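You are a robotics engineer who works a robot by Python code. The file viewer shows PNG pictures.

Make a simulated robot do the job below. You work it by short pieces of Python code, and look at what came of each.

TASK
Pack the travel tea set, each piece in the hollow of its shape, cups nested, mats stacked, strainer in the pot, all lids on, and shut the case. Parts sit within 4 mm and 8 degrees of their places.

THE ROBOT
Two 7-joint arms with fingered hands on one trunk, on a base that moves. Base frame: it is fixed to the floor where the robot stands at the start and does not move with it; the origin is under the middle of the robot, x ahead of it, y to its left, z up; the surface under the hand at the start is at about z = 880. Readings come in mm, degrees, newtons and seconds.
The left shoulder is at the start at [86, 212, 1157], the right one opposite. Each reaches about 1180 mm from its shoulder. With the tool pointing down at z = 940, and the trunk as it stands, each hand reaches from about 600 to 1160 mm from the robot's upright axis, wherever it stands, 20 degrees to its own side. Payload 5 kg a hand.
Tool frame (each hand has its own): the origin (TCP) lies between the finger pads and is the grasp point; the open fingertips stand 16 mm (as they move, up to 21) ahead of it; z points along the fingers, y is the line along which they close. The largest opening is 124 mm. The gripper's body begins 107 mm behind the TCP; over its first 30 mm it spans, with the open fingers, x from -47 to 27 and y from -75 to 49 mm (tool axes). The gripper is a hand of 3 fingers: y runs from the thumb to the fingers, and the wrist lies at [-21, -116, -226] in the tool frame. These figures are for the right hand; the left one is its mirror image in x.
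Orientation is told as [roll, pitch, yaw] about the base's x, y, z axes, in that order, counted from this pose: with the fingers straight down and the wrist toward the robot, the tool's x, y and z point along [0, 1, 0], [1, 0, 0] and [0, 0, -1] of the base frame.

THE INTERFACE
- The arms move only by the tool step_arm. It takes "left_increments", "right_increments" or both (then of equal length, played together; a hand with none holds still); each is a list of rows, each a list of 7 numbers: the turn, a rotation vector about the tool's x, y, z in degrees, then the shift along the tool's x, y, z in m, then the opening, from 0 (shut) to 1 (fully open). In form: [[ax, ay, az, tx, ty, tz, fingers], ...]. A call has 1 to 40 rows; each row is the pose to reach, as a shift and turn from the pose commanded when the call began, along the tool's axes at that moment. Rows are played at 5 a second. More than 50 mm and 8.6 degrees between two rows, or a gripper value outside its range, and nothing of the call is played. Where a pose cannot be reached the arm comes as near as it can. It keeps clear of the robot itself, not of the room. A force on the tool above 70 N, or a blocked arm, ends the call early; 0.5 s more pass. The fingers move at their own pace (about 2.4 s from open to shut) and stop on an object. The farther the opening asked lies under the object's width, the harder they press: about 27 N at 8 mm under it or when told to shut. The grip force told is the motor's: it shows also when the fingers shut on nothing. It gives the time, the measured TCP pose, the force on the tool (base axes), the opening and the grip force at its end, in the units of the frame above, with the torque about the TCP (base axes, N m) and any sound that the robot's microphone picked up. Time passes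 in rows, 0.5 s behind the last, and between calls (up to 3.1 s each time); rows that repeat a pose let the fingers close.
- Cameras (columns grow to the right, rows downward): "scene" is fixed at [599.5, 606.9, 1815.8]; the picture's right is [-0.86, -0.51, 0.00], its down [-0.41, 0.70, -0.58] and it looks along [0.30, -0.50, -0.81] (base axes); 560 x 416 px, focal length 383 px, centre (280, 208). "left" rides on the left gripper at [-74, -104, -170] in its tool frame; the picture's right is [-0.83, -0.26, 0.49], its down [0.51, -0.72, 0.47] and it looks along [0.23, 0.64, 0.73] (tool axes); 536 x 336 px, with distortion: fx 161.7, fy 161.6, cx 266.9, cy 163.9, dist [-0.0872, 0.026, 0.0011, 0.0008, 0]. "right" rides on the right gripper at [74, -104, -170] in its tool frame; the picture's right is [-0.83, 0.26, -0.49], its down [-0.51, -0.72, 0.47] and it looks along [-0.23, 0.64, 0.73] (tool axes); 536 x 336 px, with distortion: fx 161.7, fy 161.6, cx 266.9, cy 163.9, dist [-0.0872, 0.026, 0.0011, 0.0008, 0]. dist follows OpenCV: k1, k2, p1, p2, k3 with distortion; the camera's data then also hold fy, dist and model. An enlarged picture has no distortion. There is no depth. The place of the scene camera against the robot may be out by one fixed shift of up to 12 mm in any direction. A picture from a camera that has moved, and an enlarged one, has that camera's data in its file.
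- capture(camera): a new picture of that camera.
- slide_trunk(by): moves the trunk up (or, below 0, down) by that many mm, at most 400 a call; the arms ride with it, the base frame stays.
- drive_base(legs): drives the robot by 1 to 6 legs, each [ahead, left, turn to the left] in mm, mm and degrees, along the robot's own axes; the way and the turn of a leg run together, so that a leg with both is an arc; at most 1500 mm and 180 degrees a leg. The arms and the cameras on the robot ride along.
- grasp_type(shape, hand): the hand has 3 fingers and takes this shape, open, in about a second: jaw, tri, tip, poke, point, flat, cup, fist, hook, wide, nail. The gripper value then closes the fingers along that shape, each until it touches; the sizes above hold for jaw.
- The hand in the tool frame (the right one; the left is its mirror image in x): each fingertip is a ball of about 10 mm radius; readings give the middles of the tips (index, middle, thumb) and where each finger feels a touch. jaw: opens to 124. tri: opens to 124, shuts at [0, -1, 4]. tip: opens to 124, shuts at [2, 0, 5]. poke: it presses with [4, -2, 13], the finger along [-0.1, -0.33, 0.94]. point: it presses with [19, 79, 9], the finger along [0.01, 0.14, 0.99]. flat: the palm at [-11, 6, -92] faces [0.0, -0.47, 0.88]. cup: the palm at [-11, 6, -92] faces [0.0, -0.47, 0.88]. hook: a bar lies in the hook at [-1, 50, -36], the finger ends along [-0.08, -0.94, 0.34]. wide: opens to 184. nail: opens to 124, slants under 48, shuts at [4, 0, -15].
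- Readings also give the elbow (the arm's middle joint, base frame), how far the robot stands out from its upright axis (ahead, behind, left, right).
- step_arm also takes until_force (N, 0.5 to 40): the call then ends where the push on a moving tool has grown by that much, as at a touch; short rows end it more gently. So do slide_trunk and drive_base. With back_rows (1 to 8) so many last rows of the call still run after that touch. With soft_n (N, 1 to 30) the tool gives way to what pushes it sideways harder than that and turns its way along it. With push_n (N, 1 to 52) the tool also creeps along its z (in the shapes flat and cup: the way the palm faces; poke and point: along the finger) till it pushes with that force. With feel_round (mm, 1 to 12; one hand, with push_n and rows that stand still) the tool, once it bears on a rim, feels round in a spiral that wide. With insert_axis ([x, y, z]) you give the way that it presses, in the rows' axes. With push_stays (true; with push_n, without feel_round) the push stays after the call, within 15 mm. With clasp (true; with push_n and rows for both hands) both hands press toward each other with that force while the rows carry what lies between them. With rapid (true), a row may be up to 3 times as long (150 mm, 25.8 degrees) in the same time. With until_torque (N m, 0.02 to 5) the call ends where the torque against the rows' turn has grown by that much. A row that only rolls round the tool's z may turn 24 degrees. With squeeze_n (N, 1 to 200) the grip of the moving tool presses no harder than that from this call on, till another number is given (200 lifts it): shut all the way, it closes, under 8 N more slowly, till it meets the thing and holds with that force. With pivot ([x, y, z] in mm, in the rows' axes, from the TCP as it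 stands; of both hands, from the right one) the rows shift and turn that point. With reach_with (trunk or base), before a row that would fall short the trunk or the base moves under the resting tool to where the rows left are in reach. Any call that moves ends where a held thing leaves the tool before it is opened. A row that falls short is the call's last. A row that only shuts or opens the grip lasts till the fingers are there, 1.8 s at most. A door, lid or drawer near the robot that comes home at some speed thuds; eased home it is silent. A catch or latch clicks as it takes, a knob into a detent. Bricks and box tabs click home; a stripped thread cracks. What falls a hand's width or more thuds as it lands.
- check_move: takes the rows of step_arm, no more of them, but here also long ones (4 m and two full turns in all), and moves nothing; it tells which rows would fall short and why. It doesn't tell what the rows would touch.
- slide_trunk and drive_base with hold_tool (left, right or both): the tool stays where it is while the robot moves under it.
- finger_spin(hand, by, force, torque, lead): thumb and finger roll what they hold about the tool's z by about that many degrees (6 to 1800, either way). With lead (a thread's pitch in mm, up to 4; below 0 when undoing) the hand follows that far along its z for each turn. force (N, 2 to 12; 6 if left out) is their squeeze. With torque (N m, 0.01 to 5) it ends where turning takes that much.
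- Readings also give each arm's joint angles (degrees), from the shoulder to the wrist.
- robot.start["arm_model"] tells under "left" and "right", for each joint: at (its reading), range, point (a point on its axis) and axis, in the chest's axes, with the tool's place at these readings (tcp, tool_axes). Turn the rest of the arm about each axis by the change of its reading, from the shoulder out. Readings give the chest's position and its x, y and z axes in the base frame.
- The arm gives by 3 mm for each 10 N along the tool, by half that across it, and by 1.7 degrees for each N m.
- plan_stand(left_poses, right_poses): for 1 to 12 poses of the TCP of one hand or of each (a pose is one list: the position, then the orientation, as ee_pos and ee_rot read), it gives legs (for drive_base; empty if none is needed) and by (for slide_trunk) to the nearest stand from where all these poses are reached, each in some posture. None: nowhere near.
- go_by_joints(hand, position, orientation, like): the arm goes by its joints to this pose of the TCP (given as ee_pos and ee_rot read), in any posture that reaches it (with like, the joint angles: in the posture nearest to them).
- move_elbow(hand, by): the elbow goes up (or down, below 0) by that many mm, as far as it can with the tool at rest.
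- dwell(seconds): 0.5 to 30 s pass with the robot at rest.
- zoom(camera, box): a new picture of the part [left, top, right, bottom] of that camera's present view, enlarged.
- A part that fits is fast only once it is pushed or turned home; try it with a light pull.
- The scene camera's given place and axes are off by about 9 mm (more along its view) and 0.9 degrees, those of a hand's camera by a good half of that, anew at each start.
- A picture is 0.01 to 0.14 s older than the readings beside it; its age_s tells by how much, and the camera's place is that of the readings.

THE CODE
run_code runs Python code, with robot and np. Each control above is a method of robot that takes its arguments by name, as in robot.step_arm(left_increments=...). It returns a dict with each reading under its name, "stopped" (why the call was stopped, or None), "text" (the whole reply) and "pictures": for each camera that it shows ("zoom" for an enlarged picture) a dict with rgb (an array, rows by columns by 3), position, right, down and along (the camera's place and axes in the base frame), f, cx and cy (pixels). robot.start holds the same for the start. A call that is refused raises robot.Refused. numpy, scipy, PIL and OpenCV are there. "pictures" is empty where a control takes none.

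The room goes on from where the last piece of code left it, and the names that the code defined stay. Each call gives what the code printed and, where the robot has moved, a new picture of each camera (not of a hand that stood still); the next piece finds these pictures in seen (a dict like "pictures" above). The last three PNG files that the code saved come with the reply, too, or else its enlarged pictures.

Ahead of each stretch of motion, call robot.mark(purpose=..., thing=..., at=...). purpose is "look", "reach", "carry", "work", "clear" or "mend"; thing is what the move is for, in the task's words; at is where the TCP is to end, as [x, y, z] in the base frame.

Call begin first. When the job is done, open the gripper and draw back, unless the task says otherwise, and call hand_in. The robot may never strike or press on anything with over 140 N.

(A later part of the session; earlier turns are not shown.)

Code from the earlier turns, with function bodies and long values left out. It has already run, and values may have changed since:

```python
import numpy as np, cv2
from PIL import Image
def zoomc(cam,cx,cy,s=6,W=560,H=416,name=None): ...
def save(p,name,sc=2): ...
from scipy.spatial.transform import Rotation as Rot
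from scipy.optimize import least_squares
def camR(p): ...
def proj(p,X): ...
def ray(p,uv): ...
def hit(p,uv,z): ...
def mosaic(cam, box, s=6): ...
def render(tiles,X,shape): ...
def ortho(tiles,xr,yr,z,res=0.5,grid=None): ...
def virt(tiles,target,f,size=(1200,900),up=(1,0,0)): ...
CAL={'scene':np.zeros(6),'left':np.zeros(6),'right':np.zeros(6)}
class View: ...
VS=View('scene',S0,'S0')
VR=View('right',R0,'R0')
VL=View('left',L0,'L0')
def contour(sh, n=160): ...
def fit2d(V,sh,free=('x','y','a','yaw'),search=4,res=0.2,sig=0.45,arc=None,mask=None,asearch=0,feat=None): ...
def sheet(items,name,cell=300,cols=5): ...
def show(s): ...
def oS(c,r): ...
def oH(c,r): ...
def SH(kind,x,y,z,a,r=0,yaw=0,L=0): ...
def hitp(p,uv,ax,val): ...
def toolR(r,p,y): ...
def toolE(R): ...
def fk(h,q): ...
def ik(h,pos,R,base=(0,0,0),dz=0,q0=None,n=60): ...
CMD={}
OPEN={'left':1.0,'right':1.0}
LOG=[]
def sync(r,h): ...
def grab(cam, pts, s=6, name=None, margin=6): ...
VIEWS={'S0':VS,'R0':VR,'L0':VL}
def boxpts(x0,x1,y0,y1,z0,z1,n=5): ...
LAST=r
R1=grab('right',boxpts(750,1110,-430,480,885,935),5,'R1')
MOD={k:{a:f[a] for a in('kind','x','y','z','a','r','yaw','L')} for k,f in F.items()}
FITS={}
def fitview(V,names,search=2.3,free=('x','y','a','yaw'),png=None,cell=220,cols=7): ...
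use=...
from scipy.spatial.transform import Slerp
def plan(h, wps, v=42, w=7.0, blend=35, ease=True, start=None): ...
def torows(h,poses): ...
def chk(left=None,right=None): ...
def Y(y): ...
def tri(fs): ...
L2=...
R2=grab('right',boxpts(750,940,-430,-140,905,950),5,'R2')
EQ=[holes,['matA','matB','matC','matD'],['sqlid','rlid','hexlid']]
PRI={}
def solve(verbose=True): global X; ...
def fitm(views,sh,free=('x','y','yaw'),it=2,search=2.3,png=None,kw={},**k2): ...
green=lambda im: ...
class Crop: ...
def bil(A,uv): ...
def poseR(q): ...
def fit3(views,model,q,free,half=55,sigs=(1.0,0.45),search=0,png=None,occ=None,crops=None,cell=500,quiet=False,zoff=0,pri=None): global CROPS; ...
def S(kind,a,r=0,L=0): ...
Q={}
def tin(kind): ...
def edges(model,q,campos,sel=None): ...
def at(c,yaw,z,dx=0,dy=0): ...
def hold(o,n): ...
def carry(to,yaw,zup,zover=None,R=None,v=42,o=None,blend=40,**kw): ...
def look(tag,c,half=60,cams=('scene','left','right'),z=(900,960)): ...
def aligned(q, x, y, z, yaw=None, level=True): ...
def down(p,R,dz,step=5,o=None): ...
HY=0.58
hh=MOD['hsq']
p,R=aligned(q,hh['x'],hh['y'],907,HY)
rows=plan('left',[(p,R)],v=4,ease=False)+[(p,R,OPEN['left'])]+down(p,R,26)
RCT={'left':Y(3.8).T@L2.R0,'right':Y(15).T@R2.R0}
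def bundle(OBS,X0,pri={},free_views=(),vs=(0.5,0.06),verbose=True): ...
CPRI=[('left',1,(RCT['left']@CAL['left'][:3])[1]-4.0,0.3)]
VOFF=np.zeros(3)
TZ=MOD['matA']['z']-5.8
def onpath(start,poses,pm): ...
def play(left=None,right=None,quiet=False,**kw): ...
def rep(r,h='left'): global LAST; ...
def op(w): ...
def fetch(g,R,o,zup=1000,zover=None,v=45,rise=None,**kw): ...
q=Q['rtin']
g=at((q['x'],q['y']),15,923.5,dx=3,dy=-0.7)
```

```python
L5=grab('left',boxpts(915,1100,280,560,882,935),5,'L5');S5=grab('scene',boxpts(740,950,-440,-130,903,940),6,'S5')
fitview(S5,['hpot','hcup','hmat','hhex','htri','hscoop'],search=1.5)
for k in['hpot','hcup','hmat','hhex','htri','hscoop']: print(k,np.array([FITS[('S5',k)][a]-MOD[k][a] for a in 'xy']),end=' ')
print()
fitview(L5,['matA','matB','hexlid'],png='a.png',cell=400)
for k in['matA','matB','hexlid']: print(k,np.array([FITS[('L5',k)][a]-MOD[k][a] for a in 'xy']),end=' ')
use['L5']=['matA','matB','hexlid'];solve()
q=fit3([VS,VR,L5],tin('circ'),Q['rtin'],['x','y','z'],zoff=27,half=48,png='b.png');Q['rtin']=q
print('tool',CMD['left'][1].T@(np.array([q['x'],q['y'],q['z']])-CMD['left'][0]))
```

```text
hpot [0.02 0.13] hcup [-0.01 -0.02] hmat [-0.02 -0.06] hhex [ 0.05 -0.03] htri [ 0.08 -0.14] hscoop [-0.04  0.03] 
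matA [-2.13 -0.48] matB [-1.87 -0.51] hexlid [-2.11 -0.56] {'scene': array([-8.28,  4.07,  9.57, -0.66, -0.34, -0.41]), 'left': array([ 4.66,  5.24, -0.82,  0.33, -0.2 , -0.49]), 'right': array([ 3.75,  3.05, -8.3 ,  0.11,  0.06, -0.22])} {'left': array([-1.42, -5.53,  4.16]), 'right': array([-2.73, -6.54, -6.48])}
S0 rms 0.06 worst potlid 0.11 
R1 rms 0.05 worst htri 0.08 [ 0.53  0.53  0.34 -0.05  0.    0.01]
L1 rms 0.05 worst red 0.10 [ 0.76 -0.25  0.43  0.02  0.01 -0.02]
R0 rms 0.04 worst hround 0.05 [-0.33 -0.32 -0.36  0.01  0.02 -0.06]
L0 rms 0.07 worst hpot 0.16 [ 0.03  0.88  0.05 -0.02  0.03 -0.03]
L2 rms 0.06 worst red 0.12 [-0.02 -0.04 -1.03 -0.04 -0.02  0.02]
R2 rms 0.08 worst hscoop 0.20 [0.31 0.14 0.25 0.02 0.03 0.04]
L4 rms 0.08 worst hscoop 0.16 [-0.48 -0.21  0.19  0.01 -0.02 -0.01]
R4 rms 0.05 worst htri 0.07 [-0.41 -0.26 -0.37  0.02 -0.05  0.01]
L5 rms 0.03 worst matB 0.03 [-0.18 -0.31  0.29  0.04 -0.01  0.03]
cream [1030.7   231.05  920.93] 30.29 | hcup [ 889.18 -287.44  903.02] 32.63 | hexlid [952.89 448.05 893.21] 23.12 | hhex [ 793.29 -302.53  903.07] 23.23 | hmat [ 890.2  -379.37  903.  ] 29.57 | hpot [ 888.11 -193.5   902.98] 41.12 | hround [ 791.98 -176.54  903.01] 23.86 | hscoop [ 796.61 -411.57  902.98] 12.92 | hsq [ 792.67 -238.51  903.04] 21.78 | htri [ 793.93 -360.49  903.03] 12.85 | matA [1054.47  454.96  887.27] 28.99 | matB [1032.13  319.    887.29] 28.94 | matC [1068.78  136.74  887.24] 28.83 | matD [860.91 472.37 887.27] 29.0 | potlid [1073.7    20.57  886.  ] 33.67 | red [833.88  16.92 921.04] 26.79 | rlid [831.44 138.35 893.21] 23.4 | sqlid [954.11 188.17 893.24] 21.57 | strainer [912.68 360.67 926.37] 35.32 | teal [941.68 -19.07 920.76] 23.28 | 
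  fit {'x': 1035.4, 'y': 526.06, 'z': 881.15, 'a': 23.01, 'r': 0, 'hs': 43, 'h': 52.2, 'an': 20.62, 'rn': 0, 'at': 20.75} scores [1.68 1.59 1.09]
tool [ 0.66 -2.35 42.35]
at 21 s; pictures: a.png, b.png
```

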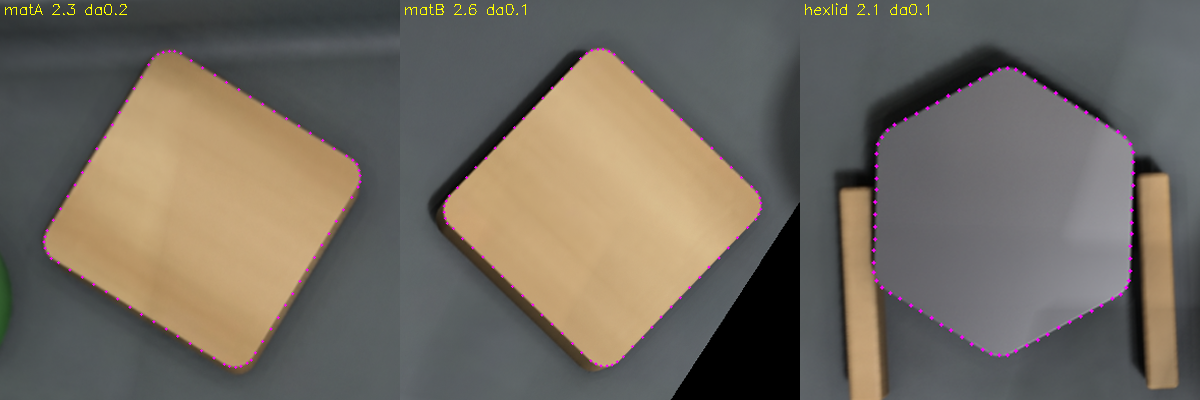

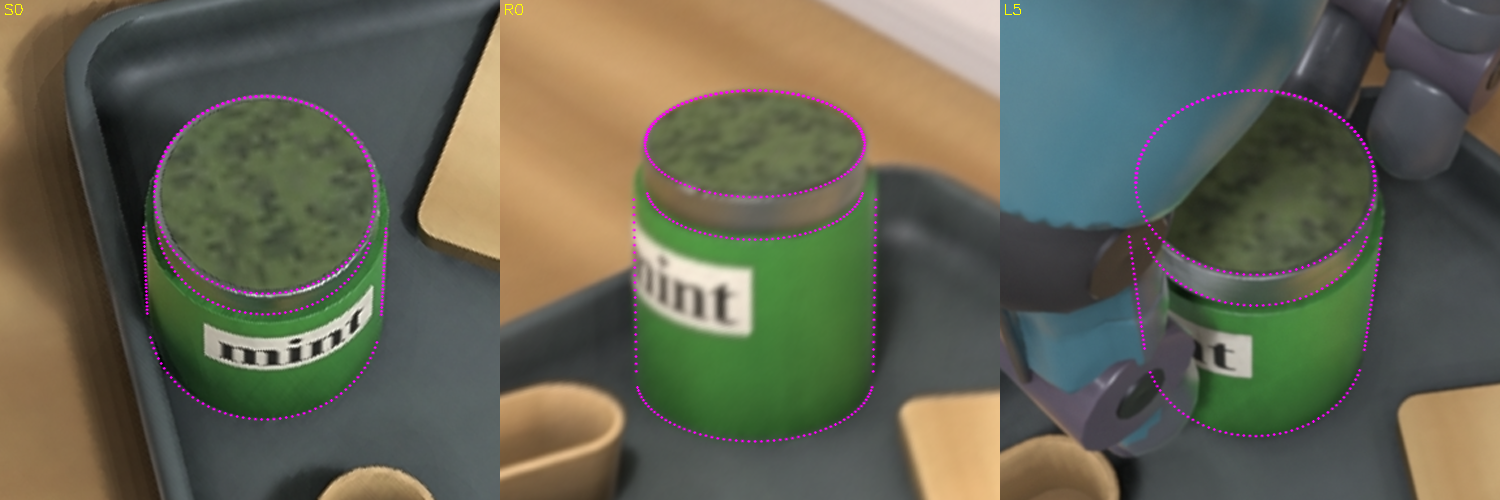

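```python
r=play(hold(0.2,2),squeeze_n=12)
def casem(q): return [('top',S('rect',q['a'],0.3,q['L']),0),('top',S('rect',q['a']+q['w'],1.0,q['L']+q['w']),0)]
c0=dict(x=841,y=-287.5,z=924,yaw=0.55,a=96,L=146,w=7.5)
cr=[Crop(V,[841,-287,924],200,0.4) for V in(VS,R2,R1,VIEWS['L4'])]
CASE=fit3(None,casem,c0,['x','y','z','yaw','a','L','w'],crops=cr,search=3,png='a.png',cell=760,sigs=(1.0,0.6))
im=np.array(Image.open('a.png'));Image.fromarray(np.vstack([im[:760,:1520],np.hstack([im[:760,1520:],im[760:,:760]])])).save('a.png')
```

```text
t 21.9 stopped: None
  ee_pos [1038.2, 527.2, 922.6];  ee_rot [0.0, 0.1, 15.0];  ft_force [0.0, 0.7, 0.9];  wrist_torque [0.01, 0.0, -0.01];  gripper_width 37.3;  grasp_force 11.8;  fingertips [[-8.7, 28.1, 5.5], [15.7, 27.4, 5.8], [0.5, -31.4, 3.7]];  touch [[-7.3, 22.1, 5.5], [12.1, 20.5, 5.3], [1.0, -22.9, 3.0]];  joint angles [106.9, 57.8, -62.6, 60.7, 65.8, -62.4, 16.6];  elbow [483.4, 481.4, 1098.2];
  cmd [1037.84  526.03  923.5 ] [ 0.  0. 15.] meas-cmd [ 0.36  1.17 -0.9 ]
  fit {'x': 843.08, 'y': -288.02, 'z': 925.23, 'yaw': 0.62, 'a': 96.75, 'L': 146.62, 'w': 8.1} scores [1.54 1.31 1.05 0.85]
at 22 s; pictures: scene, left, a.png
```

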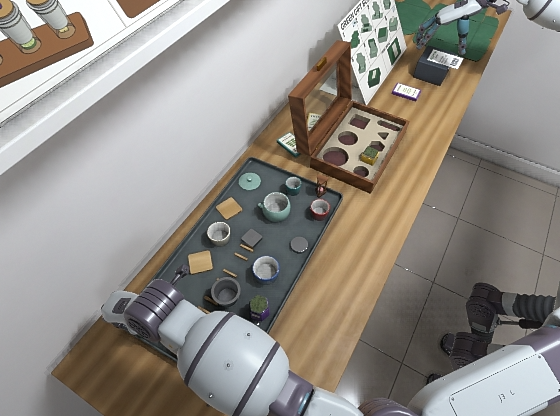

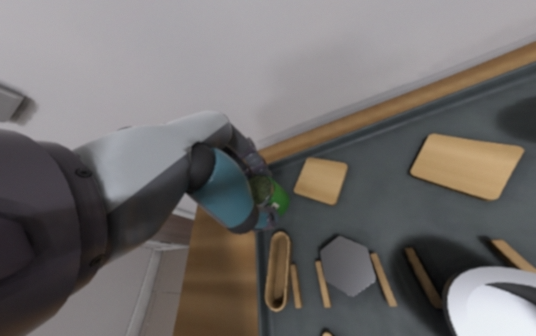

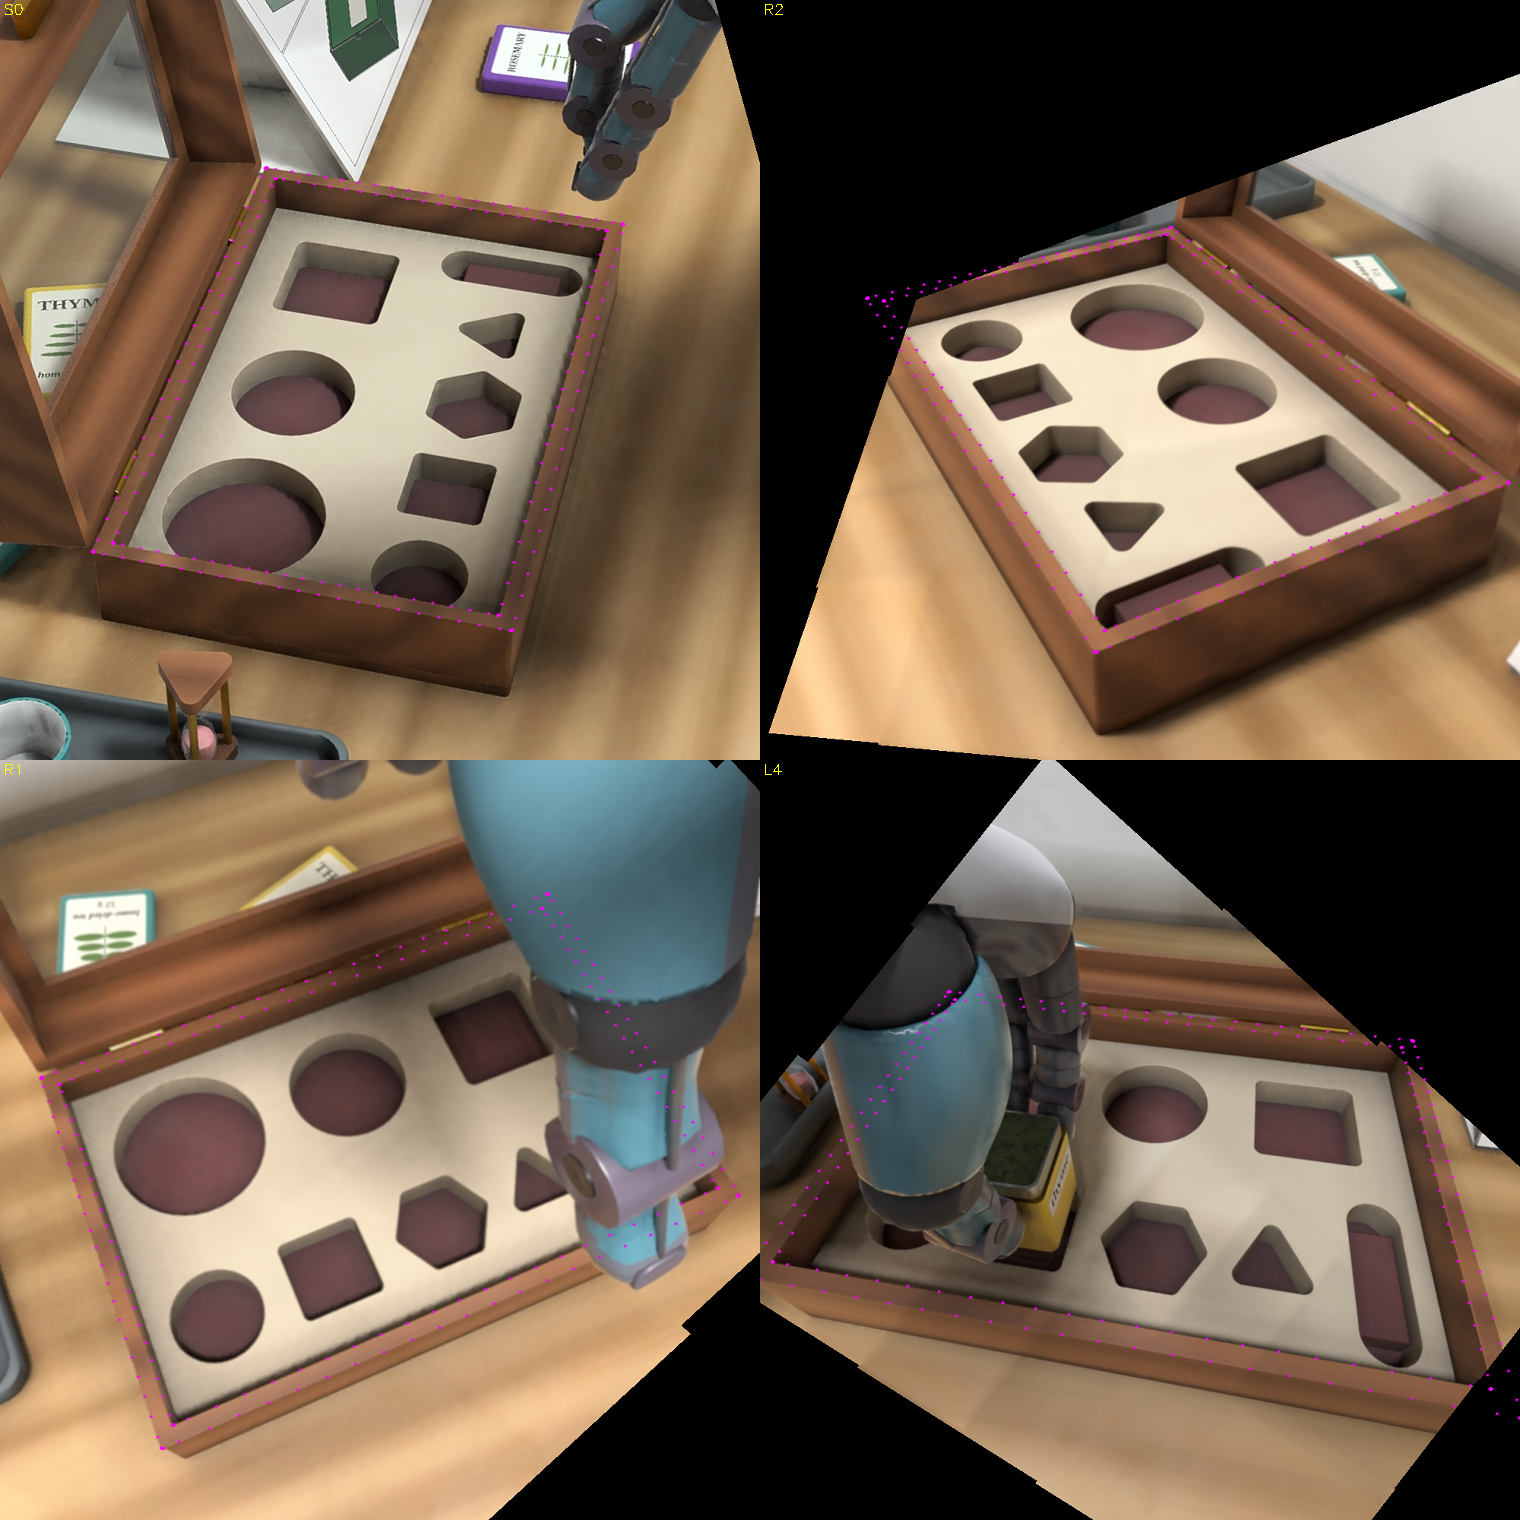

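```python
def register(V,names,png=None,minscore=1.2,case=False):
    # re-seat a hand view on known outlines
    for it in range(2):
        fs={k:fit2d(V,MOD[k],('x','y'),search=2.3 if it==0 else 0,sig=0.55,res=0.25) for k in names}
        fs={k:f for k,f in fs.items() if f['score']>minscore}
        if not fs: print(V.name,'no features');return
        Xs=np.array([[MOD[k][a] for a in 'xyz'] for k in fs]);D=np.array([f['dir'] for f in fs.values()])
        def res(d,raw=False):
            p,R=V.pose(None,d);q=(Xs-p)@R;e=q-D*(q*D).sum(1)[:,None]
            return np.linalg.norm(e,axis=1) if raw else np.r_[e.ravel()/0.1,d[:3]/0.7,d[3:]/0.06]
        V.d=least_squares(res,V.d,loss='soft_l1',f_scale=2).x
    print(V.name,'reg',V.d,dict(zip(fs,res(V.d,True).round(2).tolist())))
    for k,f in fs.items(): FITS[(V.name,k)]=f
    if png: sheet([('%s %.1f'%(k,f['score']),f['vis']) for k,f in fs.items()],png,250,6)
hh=MOD['hround'];g=at((hh['x'],hh['y']),-28,950.5,dx=2.5,dy=-0.5)
robot.mark(purpose='carry',thing='the round tin',at=(g-[0,0,25]).tolist())
r=carry(g,-28,1015,1005,v=45)
vs=look('6',(hh['x'],hh['y']))
register(vs[1],['hcup','hmat','hhex','htri','hscoop']);register(vs[2],['hcup','hmat','hhex','htri'])
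q0=dict(Q['rtin'],x=hh['x'],y=hh['y'],z=908.5,rx=0,ry=0,an=21.2,at=20,hs=43.5,h=52.1)
q=fit3(vs,tin('circ'),q0,['x','y','z','rx','ry'],zoff=25,half=48,search=3,png='a.png',cell=520)
print(hh['x'],hh['y'])
```

```text
t 26.8 stopped: None
  ee_pos [792.8, -178.7, 949.9];  ee_rot [0.2, 0.1, -27.9];  ft_force [-0.2, 0.6, -0.5];  wrist_torque [-0.04, -0.01, 0.01];  gripper_width 36.7;  grasp_force 12.0;  fingertips [[-7.5, 28.1, 4.7], [15.7, 26.5, 4.7], [0.6, -30.7, 2.3]];  touch [[-7.1, 20.7, 4.6], [12.0, 20.5, 5.0], [1.8, -23.0, 3.2]];  joint angles [109.3, 31.9, -72.7, 118.8, 54.5, -83.0, 54.5];  elbow [619.3, 315.9, 1071.4];
  cmd [ 791.25 -178.98  950.5 ] [  0.   0. -28.] meas-cmd [ 1.55  0.28 -0.6 ]
L6 reg [-0.88  0.17 -0.03 -0.01 -0.04  0.02] {'hcup': 0.03, 'hmat': 0.12, 'hhex': 0.05, 'htri': 0.03, 'hscoop': 0.14}
R6 reg [-0.53 -0.22 -0.62  0.   -0.02  0.  ] {'hcup': 0.05, 'hmat': 0.03, 'hhex': 0.02, 'htri': 0.06}
  fit {'x': 791.54, 'y': -178.46, 'z': 909.56, 'a': 23.01, 'r': 0, 'hs': 43.5, 'h': 52.1, 'an': 21.2, 'rn': 0, 'at': 20, 'rx': 0.9, 'ry': 0.35} scores [0.57 1.04 0.48]
791.9774344941308 -176.53671196345329
at 27 s; pictures: scene, left, a.png
```

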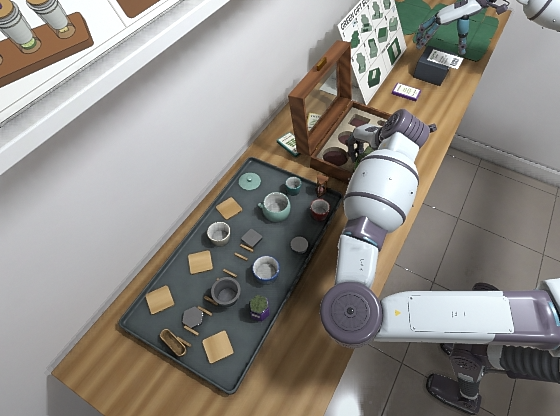

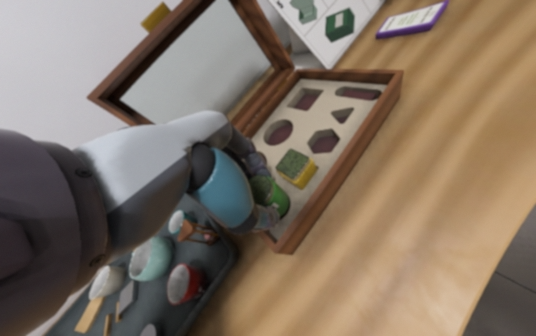

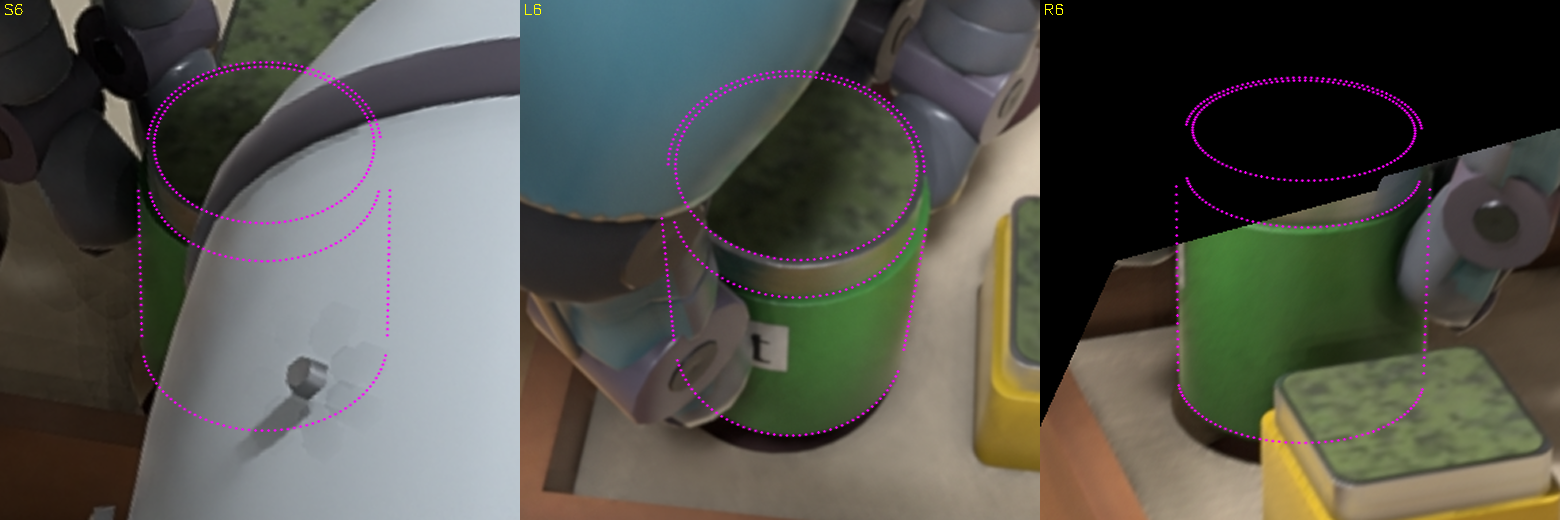

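```python
def toolpose(V):
    # the hand's pose as the registered left camera implies it
    p,R=V.pose();p0,R0=V.pose(None,np.zeros(6))
    Rc=RCT['left']@Rot.from_rotvec(np.radians(CAL['left'][3:])).as_matrix();Rt=R@Rc.T
    return p-Rt@(np.array([-72.3,-103.7,-170.3])+RCT['left']@CAL['left'][:3]),Rt
for n in('L2','L4','L5','L6'):
    V=VIEWS[n];pt,Rt=toolpose(V);print(n,pt,toolE(Rt),V.rd['left_ee_pos'],V.rd['left_ee_rot'], toolR(*V.rd['left_ee_rot']).T@(V.p0-V.rd['left_ee_pos']))
zp=vs[1].pose()[0][2]-(L5.pose()[0][2]-Q['rtin']['z']);print('predicted z',zp)
for z in(zp-1,zp,zp+1):
    qq=fit3(vs,tin('circ'),dict(q,z=z,y=q['y']+(q['z']-z)*.7),['x','y','rx','ry'],crops=CROPS,sigs=(0.6,0.35))
q=fit3(vs,tin('circ'),dict(q,z=zp,y=q['y']+(q['z']-zp)*.7),['x','y','z','rx','ry','h','hs','an','at'],crops=CROPS,sigs=(0.6,0.35),png='a.png',cell=520)
```

```text
L2 [842.45  86.46 990.57] [0.03 0.03 3.82] [843.0, 86.3, 989.3] [-0.2, 0.0, 3.7] [ -72.78 -103.37 -170.55]
L4 [ 797.85 -239.26  953.45] [ 0.3  -0.26  0.56] [798.6, -238.9, 953.0] [0.0, -0.3, 0.6] [ -73.8  -104.79 -170.25]
L5 [1037.47  526.33  923.47] [ 0.25  0.1  15.02] [1038.7, 526.9, 922.5] [0.0, 0.1, 15.0] [ -73.38 -105.47 -170.92]
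L6 [ 790.84 -178.3   951.29] [  0.39   0.21 -27.92] [792.8, -178.7, 949.9] [0.2, 0.1, -27.9] [ -74.19 -105.42 -171.28]
predicted z 909.0095207471676
  fit {'x': 792.09, 'y': -178.77, 'z': np.float64(908.01), 'a': 23.01, 'r': 0, 'hs': 43.5, 'h': 52.1, 'an': 21.2, 'rn': 0, 'at': 20, 'rx': 0.79, 'ry': 1.0} scores [0.46 0.96 0.37]
  fit {'x': 791.7, 'y': -179.17, 'z': np.float64(909.01), 'a': 23.01, 'r': 0, 'hs': 43.5, 'h': 52.1, 'an': 21.2, 'rn': 0, 'at': 20, 'rx': 0.05, 'ry': 0.56} scores [0.51 0.94 0.43]
  fit {'x': 791.43, 'y': -178.09, 'z': np.float64(910.01), 'a': 23.01, 'r': 0, 'hs': 43.5, 'h': 52.1, 'an': 21.2, 'rn': 0, 'at': 20, 'rx': 1.31, 'ry': 0.31} scores [0.52 0.96 0.43]
  fit {'x': 791.76, 'y': -178.67, 'z': 909.12, 'a': 23.01, 'r': 0, 'hs': 43.16, 'h': 52.26, 'an': 20.26, 'rn': 0, 'at': 20.03, 'rx': 0.72, 'ry': 0.23} scores [0.53 1.01 0.45]
at 27 s; pictures: a.png
```

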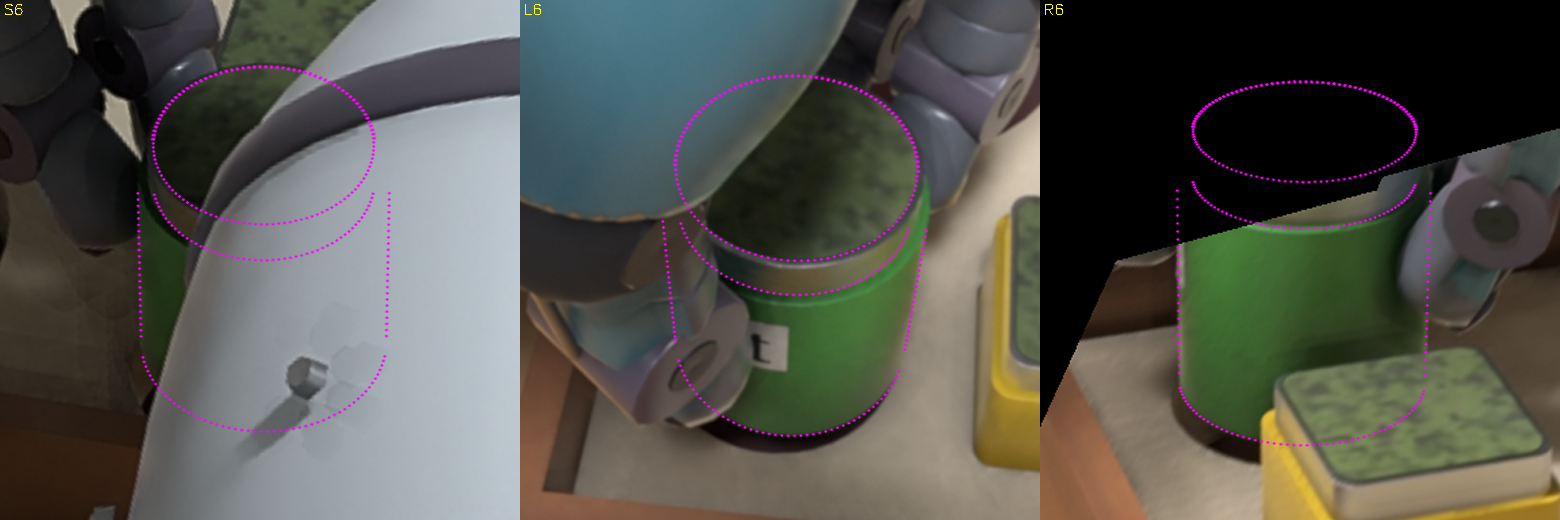

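```python
def insert(q,x,y,z0,depth,yaw=None,f=5,level=True,step=6):
    p,R=aligned(q,x,y,z0,yaw,level)
    rows=plan('left',[(p,R)],v=4,w=3,ease=False)+[(p,R,OPEN['left'])]+down(p,R,depth,step)
    r=play(rows,until_force=f);print('  piece now at z %.1f'%(z0-(p[2]-CMD['left'][0][2])));return r
r=insert(q,hh['x'],hh['y'],906.5,26)
```

```text
t 29.0 stopped: stopped in row 7 (left hand): the force on the tool changed by as much as was asked; the commanded pose now lies on the row's line, as far along as the tool got
  ee_pos [790.5, -176.4, 924.6];  ee_rot [-0.4, -0.7, -28.0];  ft_force [0.5, 0.2, -0.2];  wrist_torque [-0.01, 0.0, 0.01];  gripper_width 37.3;  grasp_force 11.9;  fingertips [[-7.5, 28.1, 4.7], [15.7, 26.5, 4.7], [0.6, -30.7, 2.3]];  touch [[-6.6, 22.1, 4.4], [11.9, 19.3, 5.1], [1.9, -23.1, 3.2]];  joint angles [106.6, 32.9, -73.3, 119.3, 51.5, -80.8, 54.6];  elbow [615.2, 324.3, 1052.0];
  cmd [ 791.3  -176.32  924.6 ] [ -0.53  -0.54 -28.  ] meas-cmd [-0.8  -0.08  0.  ]
  piece now at z 883.2
at 29 s; pictures: scene, left
```

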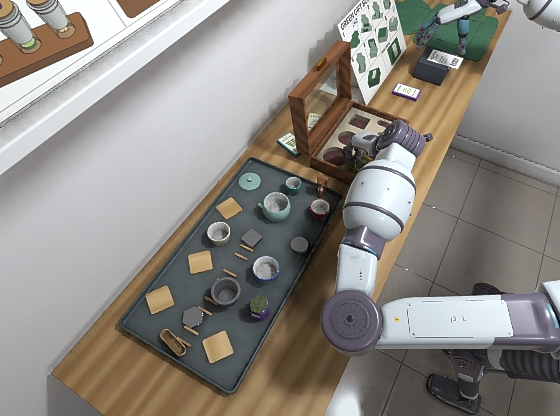

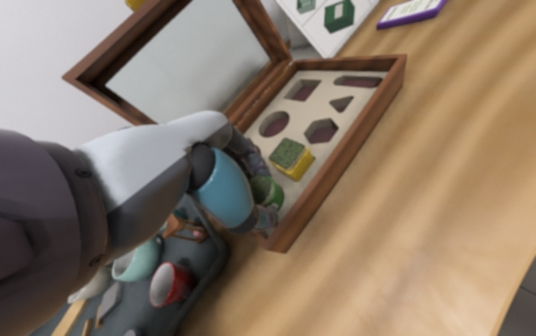

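```python
def release(w,shift=(0,0,0),n=2):
    p,R=CMD['left'];return play([(p+R@np.array(shift,float),R,op(w))]*n)
robot.mark(purpose='clear',thing='the round tin',at=[791,-176,990])
r=release(46,(0,1,0))
m=MOD['rlid'];g=at((m['x'],m['y']),-70,909,dx=2.5,dy=-0.7)
robot.mark(purpose='reach',thing='the round lid',at=(g-[0,0,11]).tolist())
r=fetch(g,Y(-70),op(57),995,985)
L7=grab('left',boxpts(790,1110,-60,220,882,935),5,'L7')
r=play(down(*CMD['left'],16,2),until_force=2.5)
```

```text
t 30.5 stopped: None
  ee_pos [792.9, -177.3, 923.8];  ee_rot [-0.4, -0.7, -28.0];  ft_force [-1.0, 0.2, -0.1];  wrist_torque [0.03, 0.0, 0.01];  gripper_width 45.5;  grasp_force 0.1;  fingertips [[-8.7, 33.3, 4.9], [16.2, 30.9, 5.6], [0.6, -35.7, 3.1]];  touch None;  joint angles [106.6, 32.8, -73.4, 119.2, 51.5, -80.8, 54.6];  elbow [614.8, 321.5, 1050.3];
  cmd [ 792.18 -176.79  924.61] [ -0.53  -0.54 -28.  ] meas-cmd [ 0.72 -0.51 -0.81]
t 33.2 stopped: None
  ee_pos [829.5, 137.2, 909.4];  ee_rot [-0.1, 0.0, -70.1];  ft_force [-0.2, -0.5, 0.0];  wrist_torque [0.02, 0.02, 0.01];  gripper_width 56.9;  grasp_force 0.0;  fingertips [[-9.3, 38.5, 4.6], [16.7, 38.9, 5.6], [-0.1, -40.1, 3.1]];  touch None;  joint angles [97.6, 61.4, -60.6, 103.8, 100.3, -68.3, -33.8];  elbow [447.2, 498.8, 1064.6];
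  cmd [829.33 136.84 909.  ] [  0.   0. -70.] meas-cmd [0.17 0.36 0.4 ]
t 34.8 stopped: stopped in row 5 (left hand): the force on the tool changed by as much as was asked; the commanded pose now lies on the row's line, as far along as the tool got
  ee_pos [829.8, 135.6, 902.7];  ee_rot [0.0, 0.0, -70.1];  ft_force [-0.5, -0.1, 0.6];  wrist_torque [-0.02, 0.0, 0.01];  gripper_width 56.9;  grasp_force 0.2;  fingertips [[-9.3, 38.5, 4.6], [16.7, 38.9, 5.6], [-0.1, -40.1, 3.1]];  touch [None, [11.1, 36.0, 16.0], None];  joint angles [97.0, 61.3, -60.6, 103.8, 99.8, -67.8, -34.0];  elbow [445.5, 496.8, 1061.8];
  cmd [829.33 136.84 902.7 ] [  0.   0. -70.] meas-cmd [ 0.47 -1.24  0.  ]
at 35 s; pictures: scene, left, 269_zoom.png, 270_zoom.png, 271_zoom.png
```

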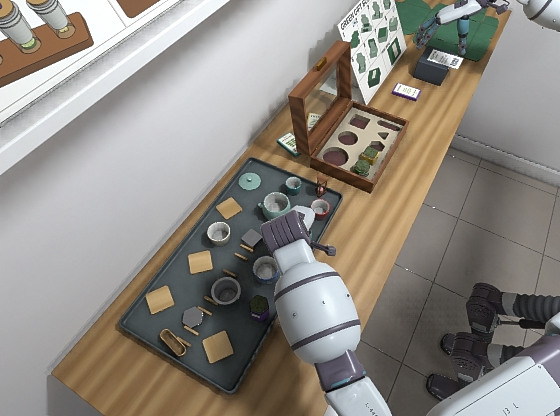

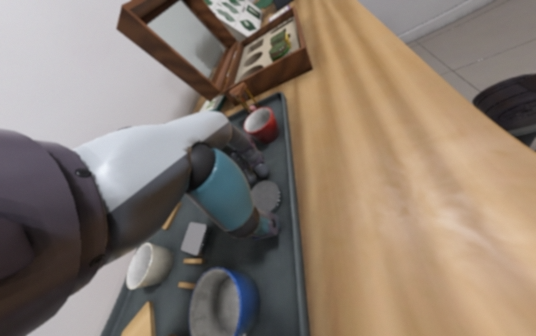

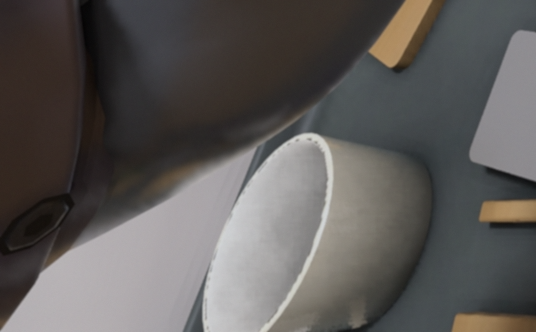

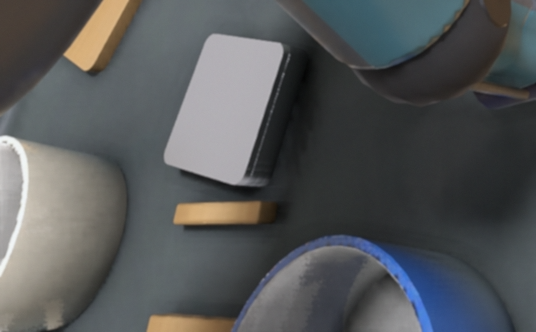

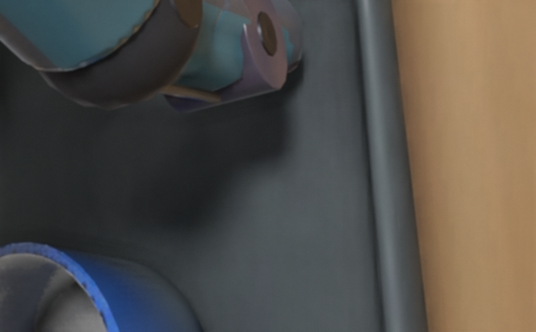

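```python
fitview(L7,['rlid','sqlid','red','cream'],png='a.png',cell=300,search=3)
use['L7']=['rlid','sqlid','red','cream'];use['L6']=['hcup','hmat','hhex','htri','hscoop']
for k in use['L7']: print(k,np.array([FITS[('L7',k)][a]-MOD[k][a] for a in 'xy']),end=' ')
old={k:np.array([MOD[k][a] for a in 'xyz']) for k in MOD}
PRI[('rlid',2)]=(MOD['rlid']['z']+5.2,0.2);CPRI=[('left',1,-5.55,0.7)]
solve()
sh_=np.array([MOD['hcup'][a] for a in 'xyz'])-old['hcup'];print(sh_)
for a,d in zip('xyz',sh_): CASE[a]+=d
TZ=MOD['matA']['z']-5.9
m=MOD['rlid'];print('tool',CMD['left'][1].T@(np.array([m['x'],m['y'],m['z']])-CMD['left'][0]),TZ)
for n in('L2','L4','L5','L6','L7'):
    V=VIEWS[n];pt,Rt=toolpose(V);print(n,pt,toolE(Rt),V.rd['left_ee_pos'],V.rd['left_ee_rot'], toolR(*V.rd['left_ee_rot']).T@(V.p0-V.rd['left_ee_pos']))
```

```text
rlid [-0.65 -1.01] sqlid [ 0.58 -0.67] red [-1.   -0.83] cream [ 3.61 -0.6 ] {'scene': array([-7.71,  2.24,  5.31, -0.63, -0.35, -0.38]), 'left': array([ 1.76,  3.89, -4.53,  0.38, -0.19, -0.51]), 'right': array([  5.42,   0.84, -12.64,   0.12,   0.07,  -0.21])} {'left': array([-0.53, -6.17, -0.62]), 'right': array([ -1.99,  -7.29, -11.52])}
S0 rms 0.07 worst cream 0.15 
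R1 rms 0.07 worst red 0.14 [ 0.6   0.62  0.29 -0.05  0.    0.01]
L1 rms 0.06 worst cream 0.11 [ 0.89 -0.23  0.26  0.02 -0.   -0.  ]
R0 rms 0.05 worst cream 0.10 [-0.37 -0.28 -0.41  0.01  0.03 -0.06]
L0 rms 0.08 worst hpot 0.16 [ 0.19  0.85 -0.02 -0.03  0.02 -0.  ]
L2 rms 0.07 worst red 0.11 [ 0.07 -0.17 -1.35 -0.06 -0.03  0.04]
R2 rms 0.09 worst hscoop 0.24 [0.33 0.06 0.29 0.02 0.02 0.03]
L4 rms 0.08 worst hscoop 0.16 [-0.41 -0.22  0.03  0.01 -0.   -0.  ]
R4 rms 0.05 worst htri 0.08 [-0.42 -0.33 -0.34  0.02 -0.06  0.01]
L5 rms 0.03 worst matA 0.04 [-0.17 -0.46  0.08  0.05 -0.    0.02]
L7 rms 0.28 worst cream 0.49 [-0.    0.72  0.41  0.03  0.06 -0.11]
L6 rms 0.09 worst hscoop 0.17 [-0.27  0.11 -0.19 -0.01 -0.05  0.01]
cream [1029.89  231.47  926.35] 30.26 | hcup [ 888.46 -286.9   908.09] 32.61 | hexlid [952.24 448.45 898.39] 23.1 | hhex [ 792.57 -301.94  908.12] 23.21 | hmat [ 889.47 -378.84  908.07] 29.55 | hpot [ 887.41 -192.95  908.05] 41.1 | hround [ 791.28 -175.94  908.07] 23.84 | hscoop [ 795.94 -410.96  908.04] 12.91 | hsq [ 791.96 -237.92  908.09] 21.76 | htri [ 793.22 -359.9   908.08] 12.85 | matA [1053.78  455.34  892.5 ] 28.97 | matB [1031.43  319.43  892.52] 28.92 | matC [1068.06  137.22  892.46] 28.81 | matD [860.28 472.77 892.47] 28.97 | potlid [1072.95   21.08  891.24] 33.65 | red [833.26  17.51 925.94] 26.78 | rlid [830.75 138.9  898.39] 23.39 | sqlid [953.43 188.69 898.41] 21.55 | strainer [912.   361.12 931.56] 35.29 | teal [940.94 -18.5  925.94] 23.26 | 
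[-0.72  0.54  5.06]
tool [ 2.03 -1.45  4.31] 886.5992174748583
L2 [842.3   86.33 990.84] [0.07 0.04 3.81] [843.0, 86.3, 989.3] [-0.2, 0.0, 3.7] [ -72.78 -103.37 -170.55]
L4 [ 797.73 -239.39  953.52] [ 0.29 -0.26  0.55] [798.6, -238.9, 953.0] [0.0, -0.3, 0.6] [ -73.8  -104.79 -170.25]
L5 [1037.51  526.15  923.68] [ 0.24  0.09 15.02] [1038.7, 526.9, 922.5] [0.0, 0.1, 15.0] [ -73.38 -105.47 -170.92]
L6 [ 790.4  -178.7   951.16] [  0.39   0.2  -27.92] [792.8, -178.7, 949.9] [0.2, 0.1, -27.9] [ -74.19 -105.42 -171.28]
L7 [829.22 138.14 909.54] [  0.17  -0.03 -70.12] [829.5, 137.2, 909.4] [-0.1, 0.0, -70.1] [ -73.48 -104.55 -170.67]
at 35 s; pictures: a.png
```

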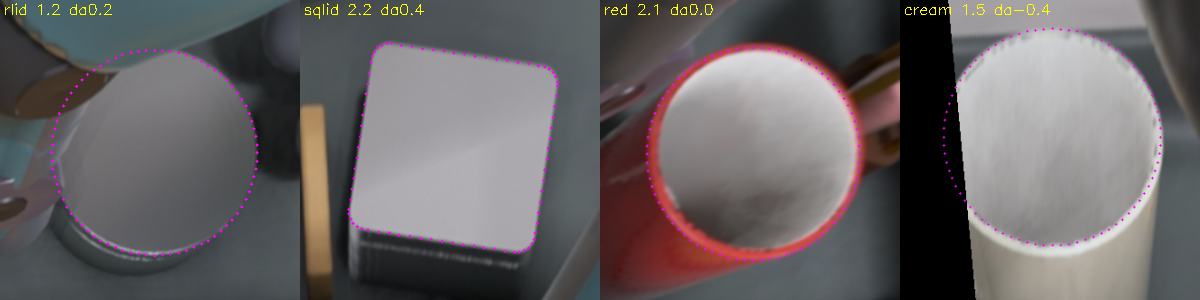

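```python
use['L7']=['rlid','sqlid'];solve(False)
r=play(hold(0.2,2),squeeze_n=10)
L8=grab('left',boxpts(790,990,90,220,886,910),6,'L8')
S8=grab('scene',boxpts(750,940,-430,-140,905,945),6,'S8');R8=grab('right',boxpts(750,940,-430,-140,905,945),5,'R8')
register(R8,['hpot','hcup','hmat','hhex','htri']);register(L8,['sqlid'])
def neck(kind):
    def m(q): # origin at the middle of the tea's surface
        return [('top',S(kind,q['at'],max(.5,q['rn']-1.2)),0),('front',S(kind,q['an'],q['rn']),-q['hn']),('sil',S(kind,q['a'],q['r']),[(q['a'],-30),(q['a'],-q['hn']-2)])]
    return m
NK={}
NK['r']=fit3([S8,R8],neck('circ'),dict(x=791.3,y=-176,z=940.5,at=20,an=21.2,rn=0,a=23,r=0,hn=8.6),['x','y','z','at','an','hn'],half=38,zoff=-8,png='a.png',cell=600,search=1.5)
NK['s']=fit3([S8,R8,VIEWS['L6']],neck(4),dict(x=792,y=-238,z=940.5,yaw=.6,at=17.9,an=19.2,rn=3.2,a=21,r=3.7,hn=8.6),['x','y','z','yaw','at','an','hn'],half=38,zoff=-8,png='b.png',cell=500,search=1.5)
def lidm(kind):
    def m(q): # origin at the middle of the top
        return [('back',S(kind,q['a']-.25,q['r']),0),('front',S(kind,q['a']-.5,q['r']),0),('front',S(kind,q['a'],q['r']),-q['h']),('sil',S(kind,q['a'],q['r']),[(q['a'],-q['h']+.5),(q['a'],-1)],10)]
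    return m
m=MOD['rlid']
Q['rlid']=fit3([VS,VR,VL,L7],lidm('circ'),dict(x=m['x'],y=m['y'],z=m['z'],a=23.6,r=0,h=11.8),['x','y','z','a','h'],half=36,zoff=-5,png='c.png',cell=400)
```

```text
t 36.2 stopped: None
  ee_pos [829.9, 135.5, 903.1];  ee_rot [0.0, 0.0, -70.1];  ft_force [0.5, 0.2, 1.5];  wrist_torque [-0.03, -0.01, 0.01];  gripper_width 37.9;  grasp_force 9.6;  fingertips [[-9.5, 27.4, 5.3], [16.3, 28.3, 4.8], [-0.1, -31.0, 4.5]];  touch [[-6.4, 22.2, 6.2], [13.1, 21.2, 5.1], [0.1, -23.5, 4.1]];  joint angles [97.0, 61.3, -60.6, 103.8, 99.8, -67.8, -34.0];  elbow [445.5, 496.8, 1061.8];
  cmd [829.33 136.84 902.7 ] [  0.   0. -70.] meas-cmd [ 0.57 -1.34  0.4 ]
R8 reg [-0.67 -0.4  -0.67 -0.   -0.01  0.02] {'hpot': 0.05, 'hcup': 0.01, 'hmat': 0.03, 'hhex': 0.02, 'htri': 0.06}
L8 reg [-0.03  0.53 -0.25 -0.02 -0.   -0.01] {'sqlid': 0.01}
  fit {'x': 792.11, 'y': -176.19, 'z': 941.0, 'at': 19.82, 'an': 21.25, 'rn': 0, 'a': 23, 'r': 0, 'hn': 8.03} scores [1.77 1.42]
  fit {'x': 792.06, 'y': -237.07, 'z': 940.41, 'yaw': -0.11, 'at': 18.95, 'an': 18.12, 'rn': 3.2, 'a': 21, 'r': 3.7, 'hn': 8.77} scores [2.   2.05 2.01]
  fit {'x': 830.87, 'y': 138.92, 'z': 898.06, 'a': 23.85, 'r': 0, 'h': 10.57} scores [1.86 1.28 1.37 1.02]
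at 36 s; pictures: scene, left, a.png, b.png, c.png
```

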